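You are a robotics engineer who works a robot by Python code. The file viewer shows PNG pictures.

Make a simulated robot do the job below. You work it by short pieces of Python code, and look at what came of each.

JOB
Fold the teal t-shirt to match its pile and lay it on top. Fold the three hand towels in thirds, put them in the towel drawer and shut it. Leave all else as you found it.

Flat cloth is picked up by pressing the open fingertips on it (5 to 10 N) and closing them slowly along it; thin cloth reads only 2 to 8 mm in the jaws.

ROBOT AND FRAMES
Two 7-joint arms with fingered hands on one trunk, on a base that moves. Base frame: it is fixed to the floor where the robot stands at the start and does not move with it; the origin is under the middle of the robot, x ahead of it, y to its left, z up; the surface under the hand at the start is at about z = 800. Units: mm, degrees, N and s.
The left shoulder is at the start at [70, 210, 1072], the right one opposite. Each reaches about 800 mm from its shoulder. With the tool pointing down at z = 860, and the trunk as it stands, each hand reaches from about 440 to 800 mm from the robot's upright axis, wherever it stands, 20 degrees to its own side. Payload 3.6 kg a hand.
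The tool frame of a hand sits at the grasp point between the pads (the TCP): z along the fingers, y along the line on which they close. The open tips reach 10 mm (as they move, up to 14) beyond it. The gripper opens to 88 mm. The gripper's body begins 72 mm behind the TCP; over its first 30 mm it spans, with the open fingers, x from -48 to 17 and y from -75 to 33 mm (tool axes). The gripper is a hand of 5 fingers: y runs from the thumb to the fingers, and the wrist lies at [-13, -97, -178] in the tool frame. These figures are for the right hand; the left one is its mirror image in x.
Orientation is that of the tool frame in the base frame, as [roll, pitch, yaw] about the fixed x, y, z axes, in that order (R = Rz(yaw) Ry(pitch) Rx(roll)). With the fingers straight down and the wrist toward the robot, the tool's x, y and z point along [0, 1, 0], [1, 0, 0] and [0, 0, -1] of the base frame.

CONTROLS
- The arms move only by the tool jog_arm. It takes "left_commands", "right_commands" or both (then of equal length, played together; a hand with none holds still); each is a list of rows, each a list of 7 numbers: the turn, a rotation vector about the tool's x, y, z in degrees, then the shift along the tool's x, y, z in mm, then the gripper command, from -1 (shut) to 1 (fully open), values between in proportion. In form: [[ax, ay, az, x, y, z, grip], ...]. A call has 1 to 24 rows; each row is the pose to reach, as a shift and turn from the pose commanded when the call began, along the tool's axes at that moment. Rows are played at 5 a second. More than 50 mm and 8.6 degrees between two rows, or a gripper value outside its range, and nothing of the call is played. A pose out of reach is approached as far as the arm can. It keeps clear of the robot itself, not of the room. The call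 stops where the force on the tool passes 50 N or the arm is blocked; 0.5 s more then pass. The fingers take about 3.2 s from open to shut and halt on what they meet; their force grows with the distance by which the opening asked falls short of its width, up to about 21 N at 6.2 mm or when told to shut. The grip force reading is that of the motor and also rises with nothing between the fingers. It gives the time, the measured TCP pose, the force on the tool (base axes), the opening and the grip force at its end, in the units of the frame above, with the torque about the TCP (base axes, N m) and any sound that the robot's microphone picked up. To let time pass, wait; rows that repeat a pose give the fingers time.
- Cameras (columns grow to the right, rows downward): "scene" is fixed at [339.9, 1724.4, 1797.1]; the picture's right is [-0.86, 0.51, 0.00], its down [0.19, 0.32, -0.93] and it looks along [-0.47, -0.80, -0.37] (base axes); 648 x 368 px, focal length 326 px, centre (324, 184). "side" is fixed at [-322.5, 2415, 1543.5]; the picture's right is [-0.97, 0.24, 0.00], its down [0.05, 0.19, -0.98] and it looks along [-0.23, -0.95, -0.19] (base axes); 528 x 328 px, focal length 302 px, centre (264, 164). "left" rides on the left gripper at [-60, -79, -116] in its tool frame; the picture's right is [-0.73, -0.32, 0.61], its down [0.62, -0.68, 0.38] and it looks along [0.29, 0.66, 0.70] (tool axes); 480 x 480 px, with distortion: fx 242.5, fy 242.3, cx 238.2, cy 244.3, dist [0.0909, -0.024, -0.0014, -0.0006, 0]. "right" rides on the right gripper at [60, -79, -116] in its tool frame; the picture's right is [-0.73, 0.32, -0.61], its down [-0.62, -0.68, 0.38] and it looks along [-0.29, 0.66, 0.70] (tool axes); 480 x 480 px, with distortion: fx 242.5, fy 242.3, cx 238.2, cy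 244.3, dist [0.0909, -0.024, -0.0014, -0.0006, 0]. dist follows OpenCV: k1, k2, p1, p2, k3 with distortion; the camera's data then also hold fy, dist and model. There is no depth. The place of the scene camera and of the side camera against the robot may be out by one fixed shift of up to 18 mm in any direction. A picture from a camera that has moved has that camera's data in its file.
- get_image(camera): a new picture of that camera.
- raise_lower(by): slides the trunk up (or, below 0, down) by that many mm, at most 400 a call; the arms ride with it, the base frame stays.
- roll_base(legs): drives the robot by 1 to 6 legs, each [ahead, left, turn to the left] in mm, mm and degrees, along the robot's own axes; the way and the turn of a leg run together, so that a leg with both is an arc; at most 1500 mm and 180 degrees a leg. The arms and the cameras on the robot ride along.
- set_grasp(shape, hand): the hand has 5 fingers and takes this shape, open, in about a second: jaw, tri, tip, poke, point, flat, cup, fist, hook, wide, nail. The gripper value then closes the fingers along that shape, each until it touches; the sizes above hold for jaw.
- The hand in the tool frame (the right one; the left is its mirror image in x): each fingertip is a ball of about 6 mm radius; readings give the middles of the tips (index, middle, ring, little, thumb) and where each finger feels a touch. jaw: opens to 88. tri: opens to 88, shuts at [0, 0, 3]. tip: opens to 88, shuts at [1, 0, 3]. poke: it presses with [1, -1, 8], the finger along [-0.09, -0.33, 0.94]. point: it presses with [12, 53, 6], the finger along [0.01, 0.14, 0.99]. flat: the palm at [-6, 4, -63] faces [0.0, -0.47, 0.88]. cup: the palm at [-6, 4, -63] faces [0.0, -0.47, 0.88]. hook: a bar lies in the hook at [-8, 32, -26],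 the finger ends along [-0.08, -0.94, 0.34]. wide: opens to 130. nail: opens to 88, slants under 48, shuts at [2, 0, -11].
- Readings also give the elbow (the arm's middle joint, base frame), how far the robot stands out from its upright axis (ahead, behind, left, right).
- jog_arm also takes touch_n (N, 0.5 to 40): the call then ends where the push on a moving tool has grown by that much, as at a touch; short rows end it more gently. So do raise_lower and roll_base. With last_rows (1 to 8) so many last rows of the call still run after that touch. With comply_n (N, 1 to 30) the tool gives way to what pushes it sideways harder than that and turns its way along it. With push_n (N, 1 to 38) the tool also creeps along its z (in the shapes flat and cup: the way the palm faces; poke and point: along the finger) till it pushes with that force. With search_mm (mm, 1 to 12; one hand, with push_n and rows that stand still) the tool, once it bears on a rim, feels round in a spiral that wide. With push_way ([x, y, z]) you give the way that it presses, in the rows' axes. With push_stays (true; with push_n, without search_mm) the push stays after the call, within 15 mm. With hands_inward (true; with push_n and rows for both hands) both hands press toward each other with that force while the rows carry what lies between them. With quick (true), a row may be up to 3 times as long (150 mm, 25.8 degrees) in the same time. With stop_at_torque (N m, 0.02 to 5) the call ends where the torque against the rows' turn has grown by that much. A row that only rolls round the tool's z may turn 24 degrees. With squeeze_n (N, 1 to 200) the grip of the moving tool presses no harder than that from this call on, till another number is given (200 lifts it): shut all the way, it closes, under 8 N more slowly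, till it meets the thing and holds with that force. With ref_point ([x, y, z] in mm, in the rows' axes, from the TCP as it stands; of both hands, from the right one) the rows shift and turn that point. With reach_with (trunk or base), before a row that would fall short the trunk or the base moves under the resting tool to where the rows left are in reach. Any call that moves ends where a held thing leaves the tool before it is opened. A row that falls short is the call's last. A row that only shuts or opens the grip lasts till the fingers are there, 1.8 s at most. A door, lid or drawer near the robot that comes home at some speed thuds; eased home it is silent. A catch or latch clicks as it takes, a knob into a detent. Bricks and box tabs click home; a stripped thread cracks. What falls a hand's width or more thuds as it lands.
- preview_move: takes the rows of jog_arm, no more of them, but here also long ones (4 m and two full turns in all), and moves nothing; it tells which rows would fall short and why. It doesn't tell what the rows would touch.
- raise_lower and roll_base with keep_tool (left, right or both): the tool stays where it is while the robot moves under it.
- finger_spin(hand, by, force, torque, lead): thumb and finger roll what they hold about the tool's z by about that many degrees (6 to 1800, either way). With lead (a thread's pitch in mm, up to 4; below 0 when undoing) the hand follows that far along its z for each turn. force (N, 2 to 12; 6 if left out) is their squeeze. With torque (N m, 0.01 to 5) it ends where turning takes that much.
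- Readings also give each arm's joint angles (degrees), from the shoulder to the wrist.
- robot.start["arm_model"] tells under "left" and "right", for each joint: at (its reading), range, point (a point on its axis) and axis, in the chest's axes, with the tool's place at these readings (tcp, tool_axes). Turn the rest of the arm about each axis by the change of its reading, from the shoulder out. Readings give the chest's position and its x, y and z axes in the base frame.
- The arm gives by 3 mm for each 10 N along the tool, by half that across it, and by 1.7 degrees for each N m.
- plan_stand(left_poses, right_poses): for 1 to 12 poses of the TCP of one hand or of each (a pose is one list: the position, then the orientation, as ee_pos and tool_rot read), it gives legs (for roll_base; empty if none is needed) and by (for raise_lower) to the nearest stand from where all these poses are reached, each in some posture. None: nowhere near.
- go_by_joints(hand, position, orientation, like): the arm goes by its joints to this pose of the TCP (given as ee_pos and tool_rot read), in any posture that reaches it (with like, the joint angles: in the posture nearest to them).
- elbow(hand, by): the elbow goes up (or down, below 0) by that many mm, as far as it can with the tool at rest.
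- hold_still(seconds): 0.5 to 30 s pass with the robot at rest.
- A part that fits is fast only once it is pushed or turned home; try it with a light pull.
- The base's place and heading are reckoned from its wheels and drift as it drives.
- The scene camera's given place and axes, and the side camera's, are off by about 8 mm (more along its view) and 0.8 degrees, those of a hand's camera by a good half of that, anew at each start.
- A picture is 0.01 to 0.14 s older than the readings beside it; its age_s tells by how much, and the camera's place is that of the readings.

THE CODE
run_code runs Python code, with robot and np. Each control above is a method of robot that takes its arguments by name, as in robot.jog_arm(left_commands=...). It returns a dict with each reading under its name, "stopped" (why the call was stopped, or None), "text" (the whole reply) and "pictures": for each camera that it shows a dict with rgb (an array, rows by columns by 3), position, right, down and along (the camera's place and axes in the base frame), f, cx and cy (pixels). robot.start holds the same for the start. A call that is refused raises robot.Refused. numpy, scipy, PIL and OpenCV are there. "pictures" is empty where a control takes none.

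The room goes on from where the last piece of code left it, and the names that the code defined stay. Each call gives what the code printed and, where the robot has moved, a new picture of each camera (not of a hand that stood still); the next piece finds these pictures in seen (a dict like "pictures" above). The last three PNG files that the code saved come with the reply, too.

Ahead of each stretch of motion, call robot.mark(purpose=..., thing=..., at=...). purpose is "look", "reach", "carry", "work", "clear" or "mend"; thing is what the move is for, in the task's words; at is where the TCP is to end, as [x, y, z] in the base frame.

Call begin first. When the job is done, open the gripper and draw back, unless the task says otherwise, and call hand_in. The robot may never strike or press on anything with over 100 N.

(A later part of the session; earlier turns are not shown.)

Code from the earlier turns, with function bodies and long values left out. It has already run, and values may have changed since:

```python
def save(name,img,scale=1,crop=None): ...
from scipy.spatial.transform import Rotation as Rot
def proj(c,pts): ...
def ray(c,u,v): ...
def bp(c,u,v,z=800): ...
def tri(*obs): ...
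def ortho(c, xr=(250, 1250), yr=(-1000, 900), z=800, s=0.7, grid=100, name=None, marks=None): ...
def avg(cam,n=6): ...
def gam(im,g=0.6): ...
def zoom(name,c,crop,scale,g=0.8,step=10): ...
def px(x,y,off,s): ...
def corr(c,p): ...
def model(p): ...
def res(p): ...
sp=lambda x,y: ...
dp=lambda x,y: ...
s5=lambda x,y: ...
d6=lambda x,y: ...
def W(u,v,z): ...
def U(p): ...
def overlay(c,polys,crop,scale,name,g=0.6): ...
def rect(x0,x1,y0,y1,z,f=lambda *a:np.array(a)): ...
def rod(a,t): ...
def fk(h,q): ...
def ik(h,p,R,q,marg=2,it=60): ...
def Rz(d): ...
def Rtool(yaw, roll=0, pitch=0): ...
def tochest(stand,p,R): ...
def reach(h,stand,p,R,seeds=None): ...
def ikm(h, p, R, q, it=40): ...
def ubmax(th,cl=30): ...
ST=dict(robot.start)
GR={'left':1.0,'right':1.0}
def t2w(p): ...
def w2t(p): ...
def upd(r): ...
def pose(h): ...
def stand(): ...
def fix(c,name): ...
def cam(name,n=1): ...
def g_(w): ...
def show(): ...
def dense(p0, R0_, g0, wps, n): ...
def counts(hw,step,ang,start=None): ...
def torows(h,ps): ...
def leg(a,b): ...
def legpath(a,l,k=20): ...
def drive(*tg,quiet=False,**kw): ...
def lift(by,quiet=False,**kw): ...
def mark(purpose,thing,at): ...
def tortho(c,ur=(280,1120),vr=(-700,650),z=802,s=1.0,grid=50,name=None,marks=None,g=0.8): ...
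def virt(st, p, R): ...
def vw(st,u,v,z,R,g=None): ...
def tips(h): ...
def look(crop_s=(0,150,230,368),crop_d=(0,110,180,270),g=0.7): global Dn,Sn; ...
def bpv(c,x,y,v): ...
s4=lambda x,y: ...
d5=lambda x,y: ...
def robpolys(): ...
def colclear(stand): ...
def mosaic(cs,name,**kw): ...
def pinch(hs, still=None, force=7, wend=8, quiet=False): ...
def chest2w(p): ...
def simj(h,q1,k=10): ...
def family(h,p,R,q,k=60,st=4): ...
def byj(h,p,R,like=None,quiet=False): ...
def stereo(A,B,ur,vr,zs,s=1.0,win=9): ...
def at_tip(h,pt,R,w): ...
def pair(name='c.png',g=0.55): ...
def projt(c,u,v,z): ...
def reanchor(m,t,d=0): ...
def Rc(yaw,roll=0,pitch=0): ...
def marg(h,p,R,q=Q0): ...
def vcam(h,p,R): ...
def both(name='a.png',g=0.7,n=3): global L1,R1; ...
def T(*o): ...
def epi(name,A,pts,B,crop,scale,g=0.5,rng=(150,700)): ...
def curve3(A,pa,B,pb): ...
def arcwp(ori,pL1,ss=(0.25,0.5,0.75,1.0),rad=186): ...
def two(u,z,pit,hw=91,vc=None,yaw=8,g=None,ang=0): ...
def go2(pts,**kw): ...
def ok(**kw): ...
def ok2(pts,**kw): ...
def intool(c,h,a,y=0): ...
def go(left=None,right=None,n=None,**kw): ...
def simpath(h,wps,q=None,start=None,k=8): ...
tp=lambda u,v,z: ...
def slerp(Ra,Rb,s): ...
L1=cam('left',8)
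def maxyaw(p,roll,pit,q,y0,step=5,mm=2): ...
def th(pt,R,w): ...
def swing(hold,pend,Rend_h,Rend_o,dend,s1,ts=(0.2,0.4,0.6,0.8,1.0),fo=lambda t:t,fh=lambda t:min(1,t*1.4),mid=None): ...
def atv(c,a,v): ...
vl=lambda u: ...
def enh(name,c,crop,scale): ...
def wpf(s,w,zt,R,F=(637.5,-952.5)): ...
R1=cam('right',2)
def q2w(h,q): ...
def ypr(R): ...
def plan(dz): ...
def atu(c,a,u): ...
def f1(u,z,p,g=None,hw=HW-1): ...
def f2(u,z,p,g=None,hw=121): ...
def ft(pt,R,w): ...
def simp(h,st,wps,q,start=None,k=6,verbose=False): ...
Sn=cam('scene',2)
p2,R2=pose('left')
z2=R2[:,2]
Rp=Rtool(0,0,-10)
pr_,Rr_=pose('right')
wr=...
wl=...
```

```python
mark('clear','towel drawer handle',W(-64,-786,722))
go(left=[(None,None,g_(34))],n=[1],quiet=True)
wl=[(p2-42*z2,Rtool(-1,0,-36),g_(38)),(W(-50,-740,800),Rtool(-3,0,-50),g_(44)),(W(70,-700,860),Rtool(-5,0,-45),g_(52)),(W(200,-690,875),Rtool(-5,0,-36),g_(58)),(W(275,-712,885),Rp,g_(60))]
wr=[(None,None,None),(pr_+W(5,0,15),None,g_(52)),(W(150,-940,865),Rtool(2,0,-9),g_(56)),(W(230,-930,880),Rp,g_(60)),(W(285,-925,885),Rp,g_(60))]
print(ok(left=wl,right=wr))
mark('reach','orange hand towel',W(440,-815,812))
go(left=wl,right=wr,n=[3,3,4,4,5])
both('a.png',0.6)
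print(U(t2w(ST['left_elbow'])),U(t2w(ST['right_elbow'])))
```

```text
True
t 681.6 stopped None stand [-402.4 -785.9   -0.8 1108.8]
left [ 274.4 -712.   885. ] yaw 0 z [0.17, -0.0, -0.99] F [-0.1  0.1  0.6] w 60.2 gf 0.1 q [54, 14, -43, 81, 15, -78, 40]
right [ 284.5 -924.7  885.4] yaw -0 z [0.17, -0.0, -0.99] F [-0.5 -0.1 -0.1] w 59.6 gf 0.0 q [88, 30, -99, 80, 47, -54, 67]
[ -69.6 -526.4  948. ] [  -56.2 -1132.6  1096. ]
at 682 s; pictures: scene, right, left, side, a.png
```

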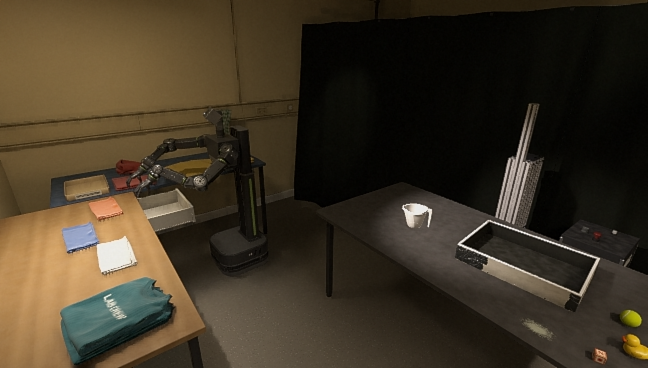

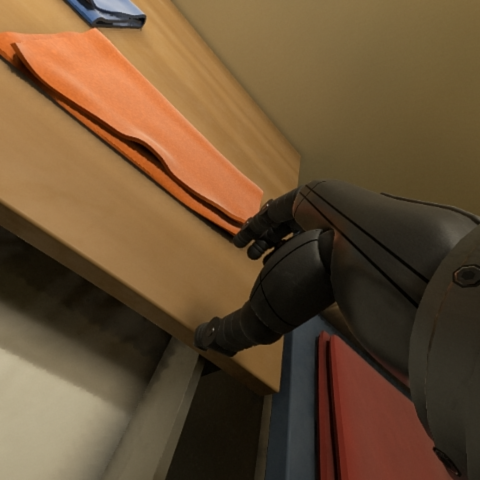

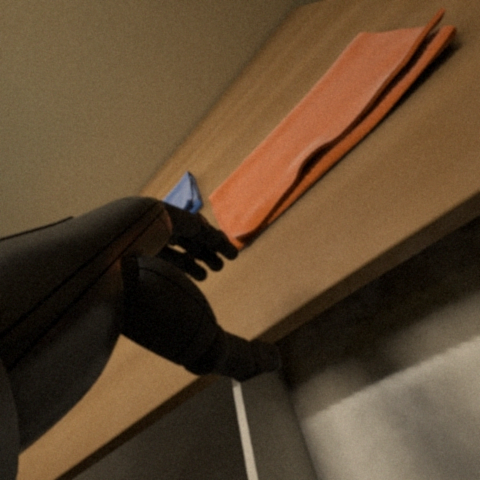

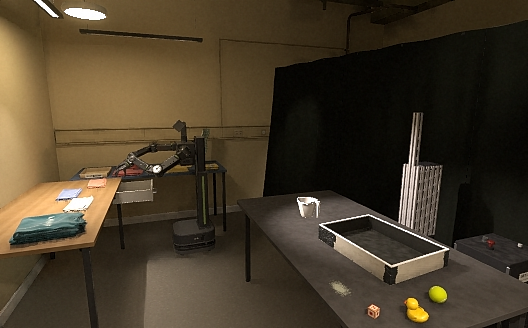

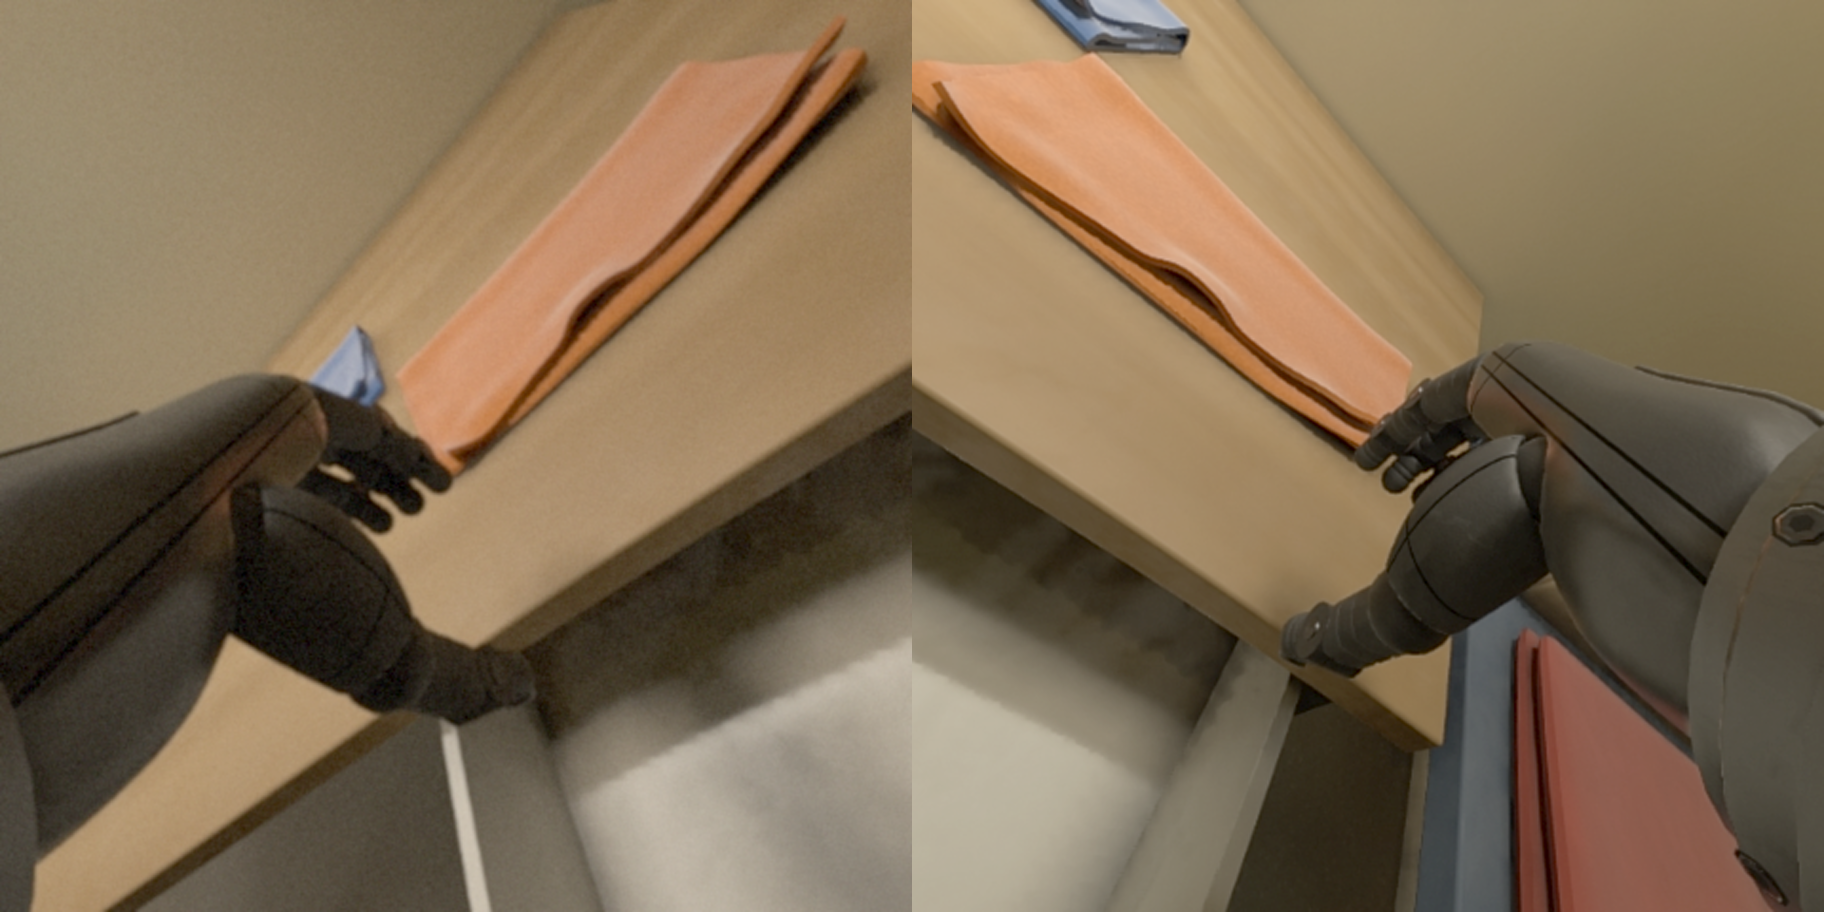

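```python
print('near L',[U(bp(L1,*p,803)).round().tolist()[:2] for p in[(243,248),(275,221),(340,161),(400,97),(452,44)]])
print('near R',[U(bp(R1,*p,803)).round().tolist()[:2] for p in[(0,58),(60,107),(120,154),(190,208),(232,237)]])
print('corners',T((L1,456,28),(R1,237,233)),T((L1,209,198),(R1,95,28)),T((L1,361,33),(R1,263,190)))
curve3(L1,[(255,233),(275,208),(297,176),(310,155),(340,136),(375,97),(410,55)],R1,[(14,45),(30,70),(50,89),(85,113),(115,133),(140,139),(160,157),(175,182),(210,205),(243,223)])
print('edge',[U(bp(L1,*p,800)).round().tolist()[:2] for p in[(20,457),(255,338),(479,190)]],[U(bp(R1,*p,800)).round().tolist()[:2] for p in[(0,199),(190,328),(279,392)]])
print('floor left',[U(bp(L1,*p,645)).round().tolist()[:2] for p in[(289,385),(317,479)]],'right',[U(bp(R1,*p,645)).round().tolist()[:2] for p in[(165,345),(100,479)]])
```

```text
near L [[409.0, -687.0], [408.0, -739.0], [414.0, -832.0], [428.0, -910.0], [436.0, -967.0]]
near R [[411.0, -689.0], [412.0, -740.0], [416.0, -798.0], [424.0, -887.0], [435.0, -952.0]]
corners (array([ 391.7, -937.5,  842.9]), array([0.2, 0.2])) (array([ 561.1, -667. ,  815.9]), array([1.3, 1.3])) (array([ 563.7, -964.1,  823.2]), array([1.9, 1.9]))
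(255, 233) [50. 89.] [ 458. -699.  774.] 2.4
(275, 208) [29. 69.] [ 346. -756.  863.] 0.0
(297, 176) [171. 175.] [ 802. -817.  560.] 0.1
(310, 155) [160. 157.] [ 474. -822.  796.] 0.0
(340, 136) [124. 135.] [ 335. -820.  881.] 0.0
(375, 97) [213. 207.] [ 476. -913.  792.] 0.0
(410, 55) [234. 218.] [ 444. -937.  821.] 0.1
edge [[381.0, -160.0], [299.0, -663.0], [296.0, -862.0]] [[301.0, -787.0], [296.0, -947.0], [293.0, -1061.0]]
floor left [[310.0, -601.0], [219.0, -593.0]] right [[347.0, -988.0], [212.0, -987.0]]
at 682 s; pictures: none, as the robot has not moved
```

```python
drive((-268,-795,-0.5),quiet=True);show()
both('a.png',0.6)
```

```text
t 683.7 stopped None stand [-268.4 -796.5   -0.5 1108.8]
left [ 406.7 -717.5  885.4] yaw 0 z [0.17, -0.0, -0.99] F [ 0.5 -0.1  0.2] w 60.2 gf 0.1 q [54, 14, -43, 81, 15, -77, 40]
right [ 417.7 -930.7  885.3] yaw 0 z [0.17, 0.0, -0.99] F [-0.  -0.3 -0.3] w 59.6 gf 0.0 q [88, 30, -99, 80, 47, -54, 67]
at 684 s; pictures: scene, right, left, side, a.png
```

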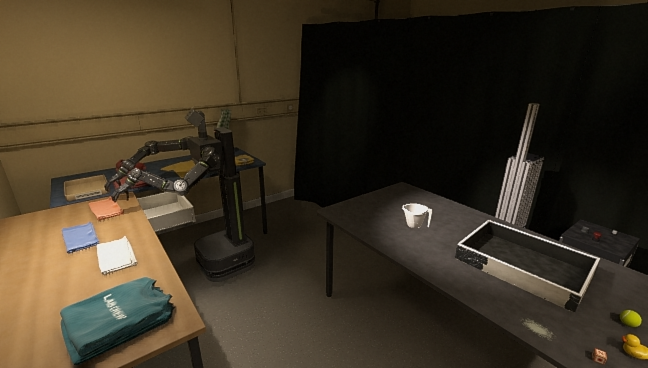

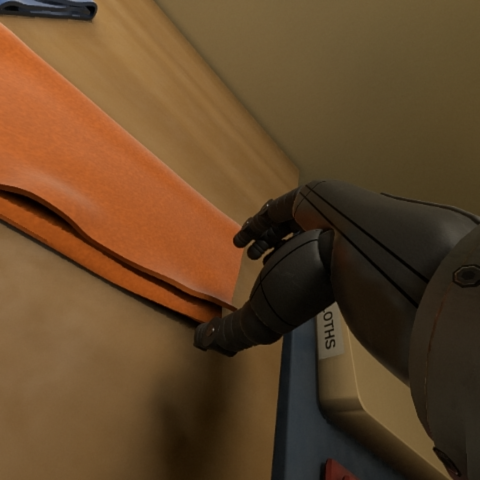

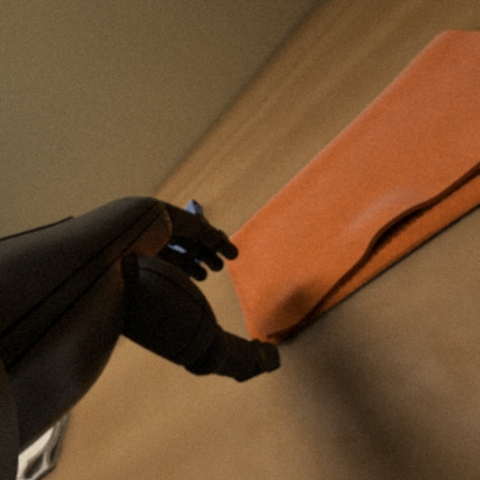

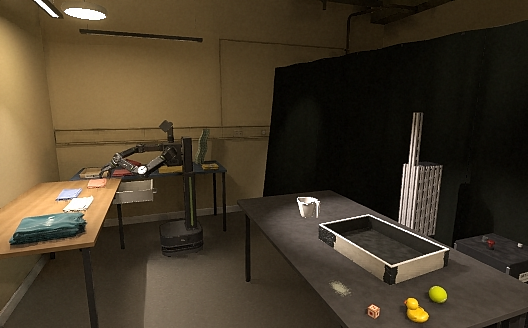

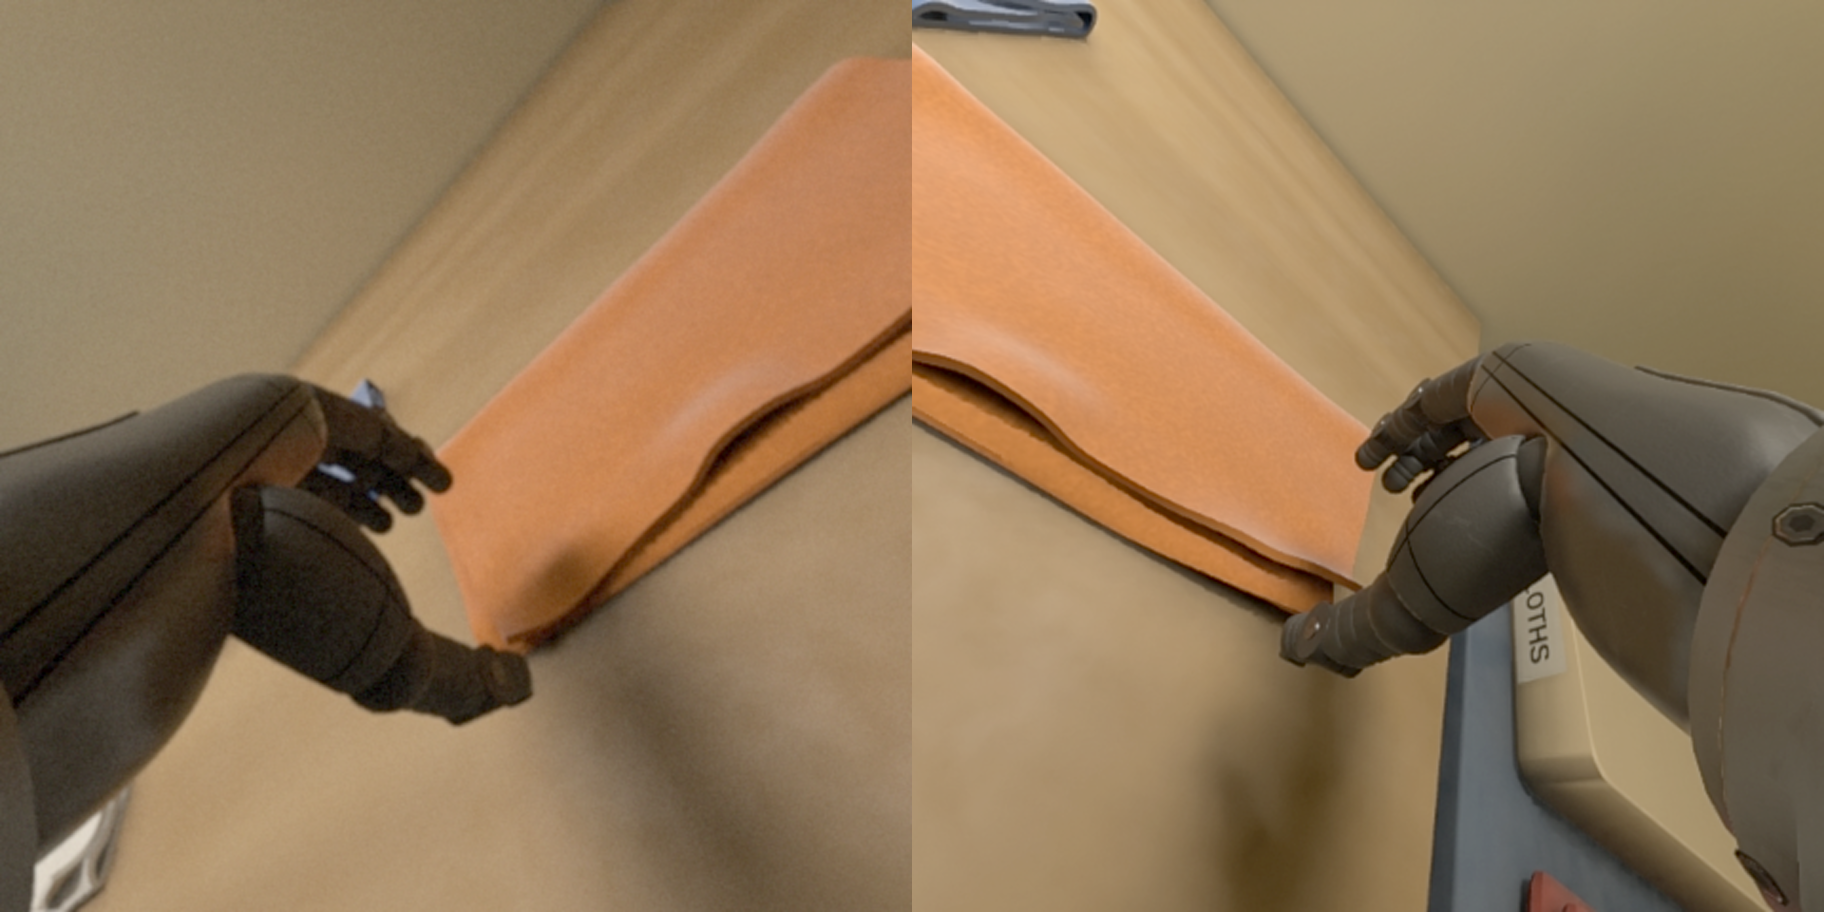

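```python
print('near L',[U(bp(L1,*p,804)).round(1).tolist()[:2] for p in[(283,340),(320,317),(380,274),(479,204)]])
print('flap L',[U(bp(L1,*p,819)).round(1).tolist()[:2] for p in[(268,335),(295,327),(320,302),(360,260),(430,203),(479,163)]])
print('near R',[U(bp(R1,*p,804)).round(1).tolist()[:2] for p in[(0,219),(70,261),(140,297),(200,323)]])
print('flap R',[U(bp(R1,*p,819)).round(1).tolist()[:2] for p in[(85,235),(130,264),(180,286),(236,309)]])
print('far',[U(bp(L1,*p,816)).round().tolist()[:2] for p in[(232,238),(440,32)]],[U(bp(R1,*p,816)).round().tolist()[:2] for p in[(0,22),(240,225)]])
print({h:np.round(ST[h+'_fingertips'],1).tolist() for h in('left','right')})
def cp(u,z,p,v=-790,an=-1,g=None,hw=103): return two(u,z,p,hw,v,0,g,ang=an)
gr=cp(445,813,-10,-820,4)
path=[gr,cp(452,813,-20,-820,4),cp(452,880,-20,-820,4),cp(440,960,-10,-815,3),cp(250,950,0),cp(235,790,0),cp(190,720,0),cp(150,665,0),cp(130,760,5)]
print(ok2(path))
```

```text
near L [[413.1, -695.9], [412.0, -733.1], [414.8, -787.3], [419.1, -858.0]]
flap L [[415.2, -691.9], [408.0, -716.1], [413.4, -742.6], [423.4, -783.6], [429.5, -839.4], [433.4, -872.8]]
near R [[419.6, -805.1], [420.2, -849.3], [425.5, -902.1], [436.2, -958.5]]
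flap R [[433.4, -845.0], [434.4, -880.0], [444.3, -922.0], [460.8, -982.0]]
far [[558.0, -688.0], [581.0, -972.0]] [[565.0, -673.0], [583.0, -956.0]]
{'left': [[-5.3, 34.6, 3.8], [8.6, 35.9, 3.6], [22.9, 35.9, 0.3], [34.5, 37.4, -11.0], [-0.8, -36.4, 3.2]], 'right': [[4.4, 36.2, 3.1], [-9.3, 36.5, 3.8], [-22.8, 36.3, 0.4], [-35.6, 38.3, -10.7], [-0.6, -36.2, 2.9]]}
True
at 684 s; pictures: scene, side
```

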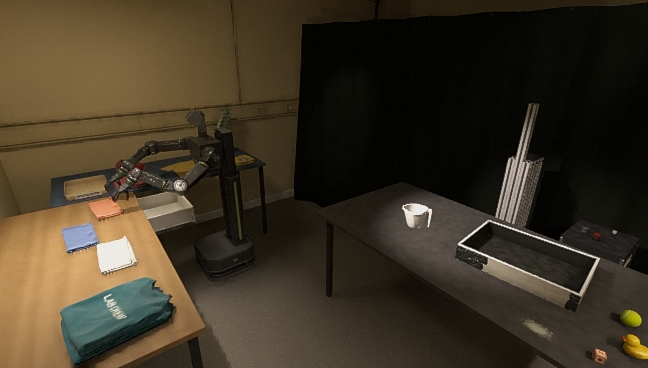

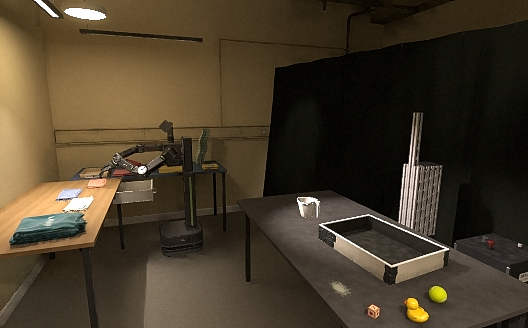

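```python
def th2(pt,R,w): return (W(*pt)-R@np.array([0,-(w/2+6),3.]),R,g_(w))
def edgepinch(hs,force=6,ws=(44,34,26,20,15),yaws=None,pmax=28):
    go(**{h:[(None,None,None)] for h in hs},n=[3],push_n=force,quiet=True)
    print('pressed',{h:(U(pose(h)[0]).round(1).tolist(),ST[h+'_force'][2],[t is not None for t in ST[h+'_touch']]) for h in hs})
    wp={}
    for h in hs:
        p,R=pose(h);w0=(GR[h]+1)*44;F=p+R@np.array([0,w0/2+6,3.]);D=(w0+12)*R[2,1];p0=np.degrees(np.arcsin(R[2,1]));L=[]
        for w in ws:
            pt=min(pmax,np.degrees(np.arcsin(D/(w+12))));Rn=R@Rot.from_euler('x',-(pt-p0),degrees=True).as_matrix()
            L.append((F-Rn@np.array([0,w/2+6,3.]),Rn,g_(w)))
        wp[h]=L+[(None,None,-1),(None,None,-1)]
    return go(**wp,n=[2]*len(ws)+[1,2],push_n=force)
Rg=Rtool(4,0,-10)
gl=th2((397,-722,812),Rg,54);gr_=th2((416,-921,812),Rg,54)
print(U(gl[0]),U(gr_[0]),ok(left=[gl],right=[gr_]))
go(left=[(gl[0]+W(-3,0,25),Rg,g_(54)),gl],right=[(gr_[0]+W(-3,0,25),Rg,g_(54)),gr_],n=[2,3])
both('a.png',0.6)
```

```text
[ 428.9 -719.8  820.7] [ 447.9 -918.8  820.7] True
t 686.0 stopped None stand [-268.4 -796.5   -0.5 1109.4]
left [ 428.9 -719.9  820.4] yaw 4 z [0.17, 0.02, -0.98] F [0.1 0.2 0. ] w 54.6 gf 0.0 q [54, 12, -49, 69, 11, -67, 47]
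right [ 448.  -918.6  820.2] yaw 4 z [0.17, 0.01, -0.98] F [-0.1 -0.4  0.2] w 54.3 gf 0.0 q [81, 23, -100, 64, 46, -42, 61]
at 686 s; pictures: scene, right, left, side, a.png
```

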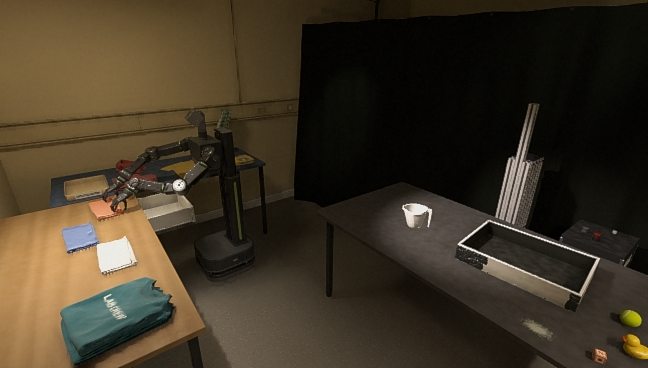

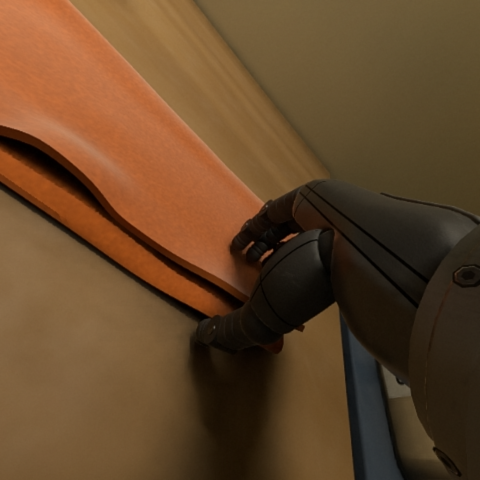

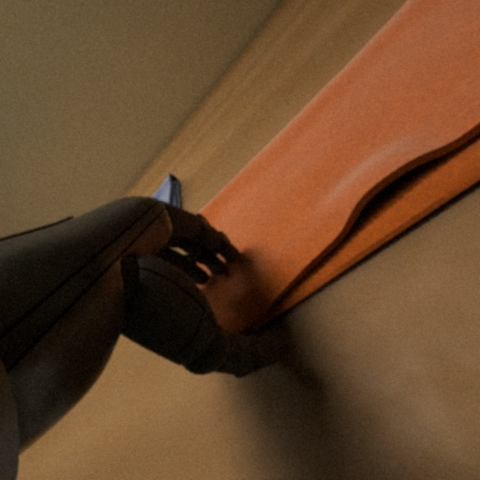

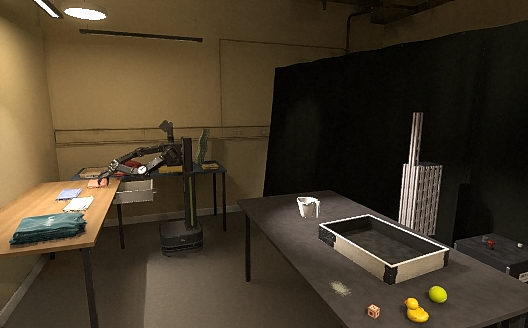

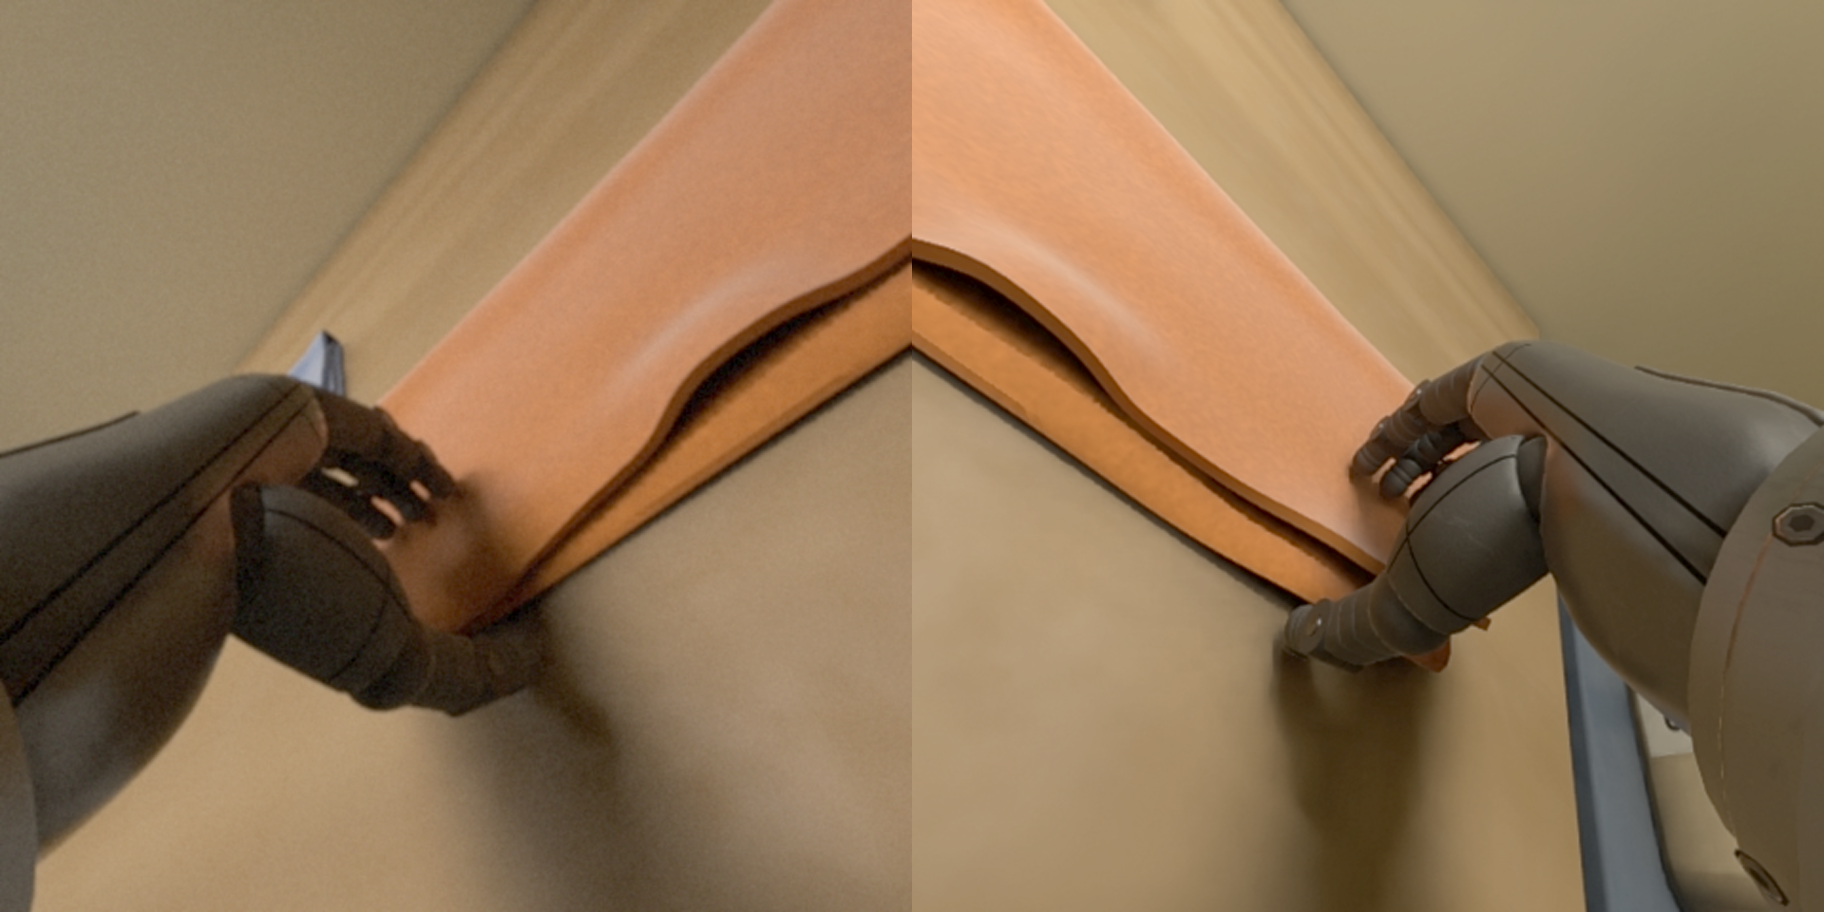

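```python
mark('work','orange hand towel',W(462,-819,814))
edgepinch(['left','right'],force=6)
print({h:ST[h+'_touch'] for h in('left','right')})
both('c.png',0.6)
look(crop_s=(70,170,160,240),crop_d=(70,155,130,205))
```

```text
pressed {'left': ([429.4, -719.7, 815.6], 3.6, [False, False, False, False, True]), 'right': ([448.1, -918.7, 816.0], 5.7, [False, False, False, False, True])}
t 691.2 stopped None stand [-268.4 -796.5   -0.5 1109.5]
left [ 449.9 -720.   812.9] yaw 4 z [0.42, 0.03, -0.91] F [ 0.1 -1.6  5.2] w 10.8 gf 21.0 q [49, 12, -50, 68, -6, -54, 57]
right [ 468.2 -916.3  814.5] yaw 4 z [0.42, 0.03, -0.91] F [-1.   2.   6.1] w 9.6 gf 20.9 q [73, 23, -94, 64, 15, -37, 80]
{'left': [None, None, None, None, [-3.6, -37.8, 9.5]], 'right': [None, None, None, None, [2.9, -38.6, 9.2]]}
at 691 s; pictures: scene, right, left, side, c.png, a.png, b.png
```

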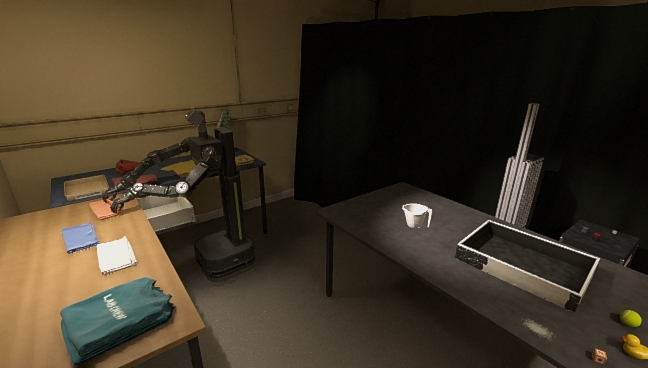

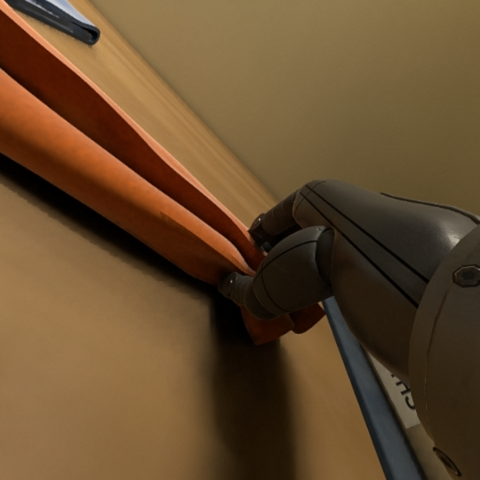

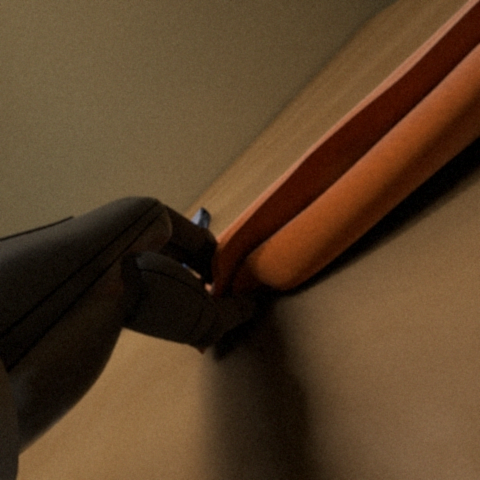

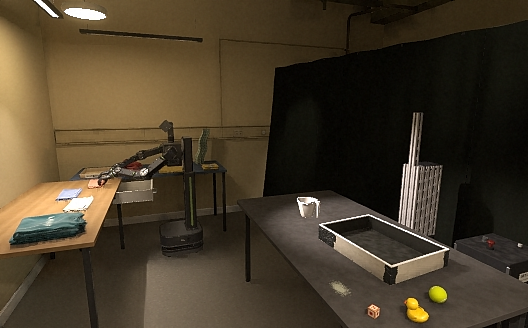

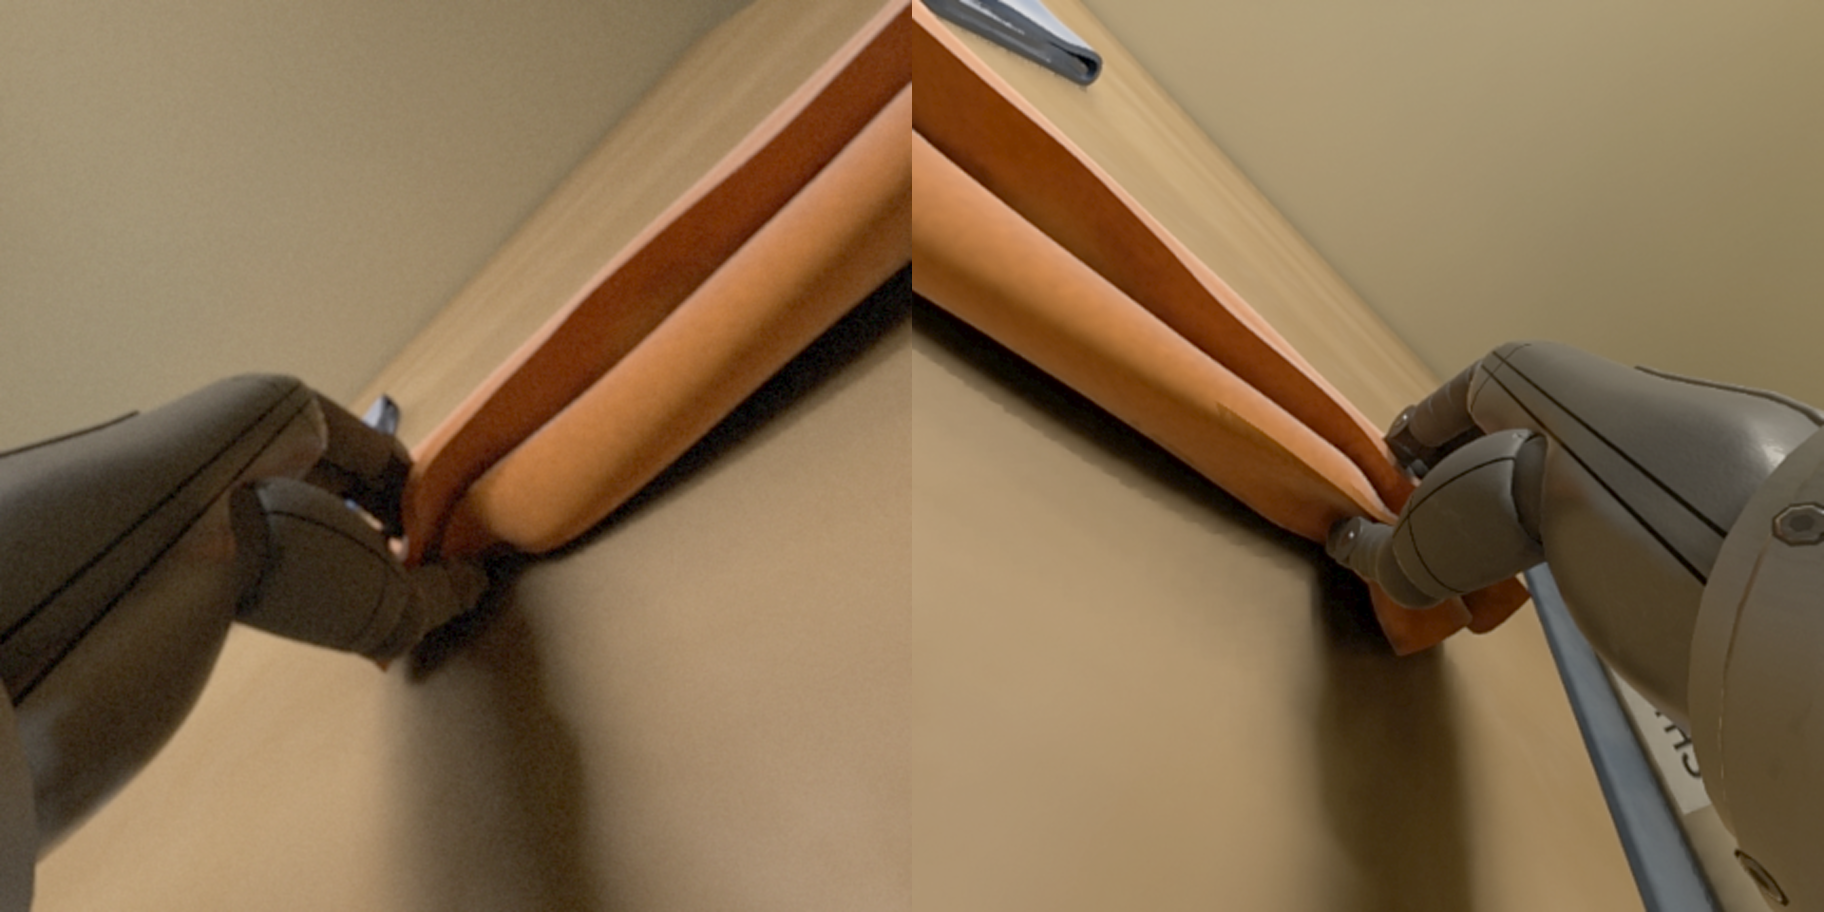

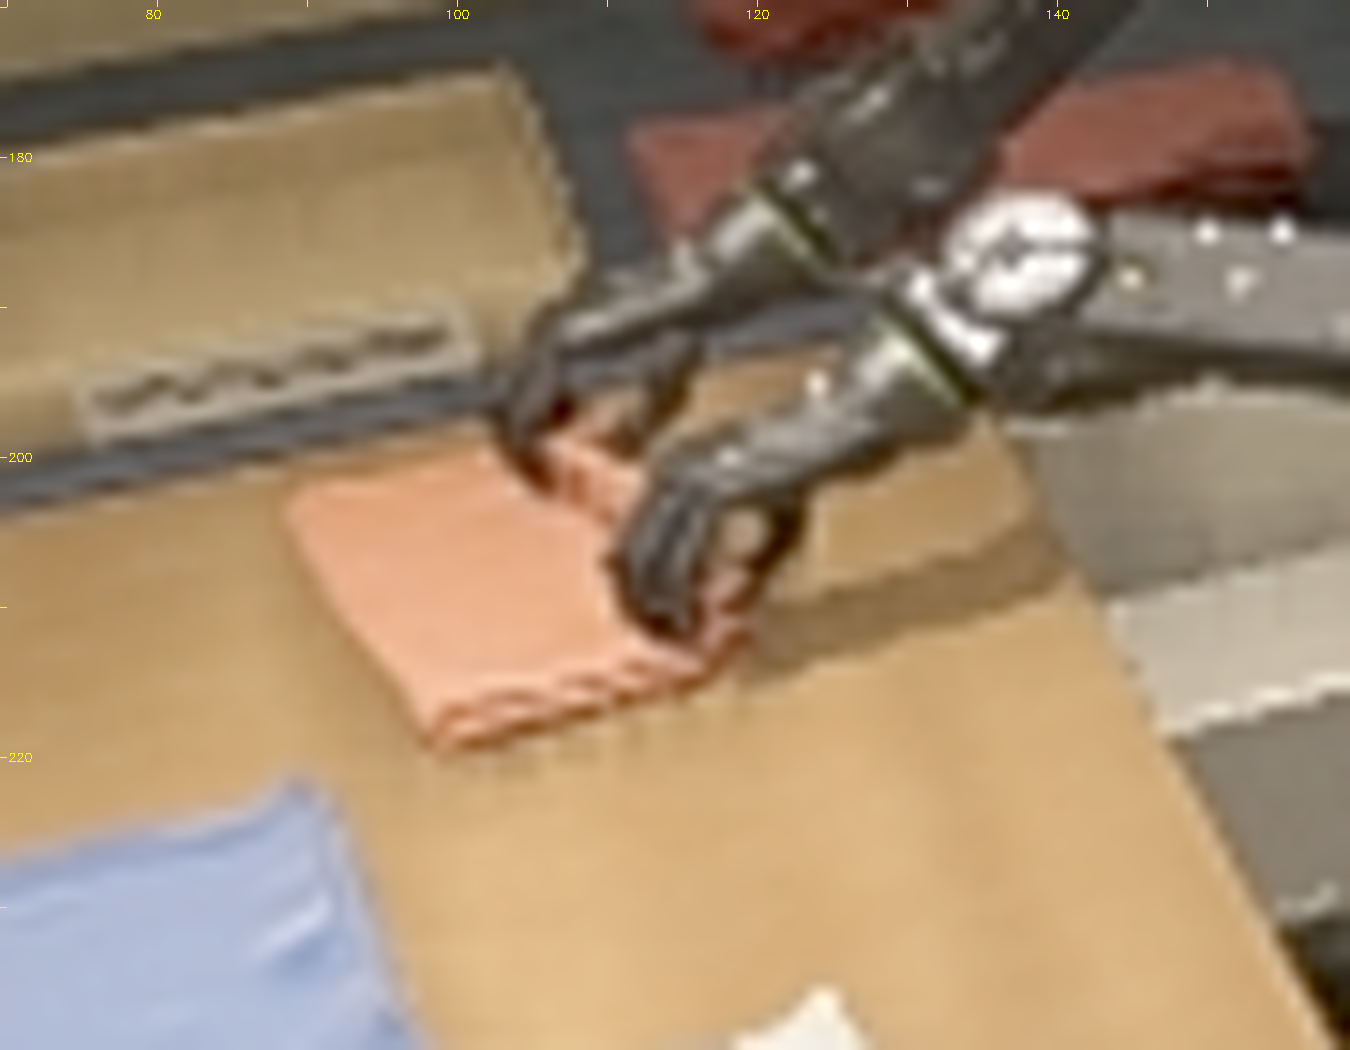

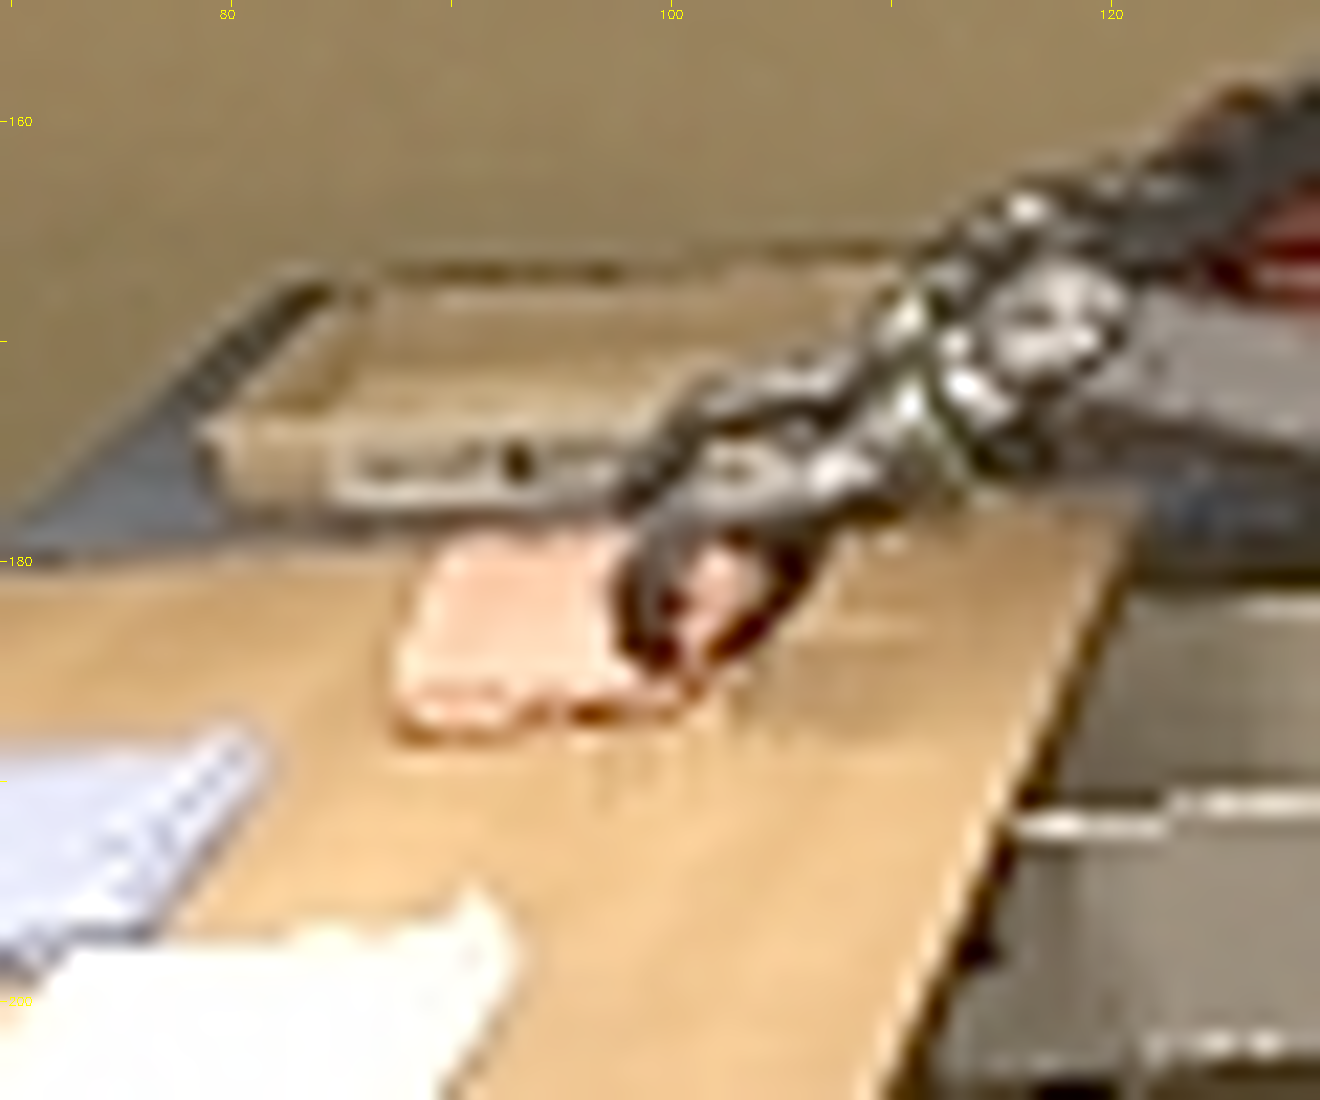

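```python
mark('carry','orange hand towel',W(150,-790,665))
HWc=98.7
pts=[cp(461,850,-24,-818,5,hw=HWc),cp(452,905,-18,-815,4,hw=HWc),cp(415,950,-14,-810,3,hw=HWc)]
print(ok2(pts))
go2(pts,n=[3,3,3])
both('c.png',0.6)
look(crop_s=(80,160,200,240),crop_d=(80,145,160,210))
```

```text
True
t 694.3 stopped None stand [-268.4 -796.5   -0.5 1108.9]
left [ 410.8 -709.8  946.8] yaw 3 z [0.24, 0.01, -0.97] F [ 0.3  0.3 -0.6] w 8.1 gf 21.1 q [63, 19, -51, 85, 20, -81, 49]
right [ 421.8 -909.3  947.4] yaw 3 z [0.24, 0.02, -0.97] F [ 0.   0.3 -0.9] w 5.9 gf 21.4 q [91, 30, -94, 82, 47, -57, 63]
at 695 s; pictures: scene, right, left, side, c.png, a.png, b.png
```

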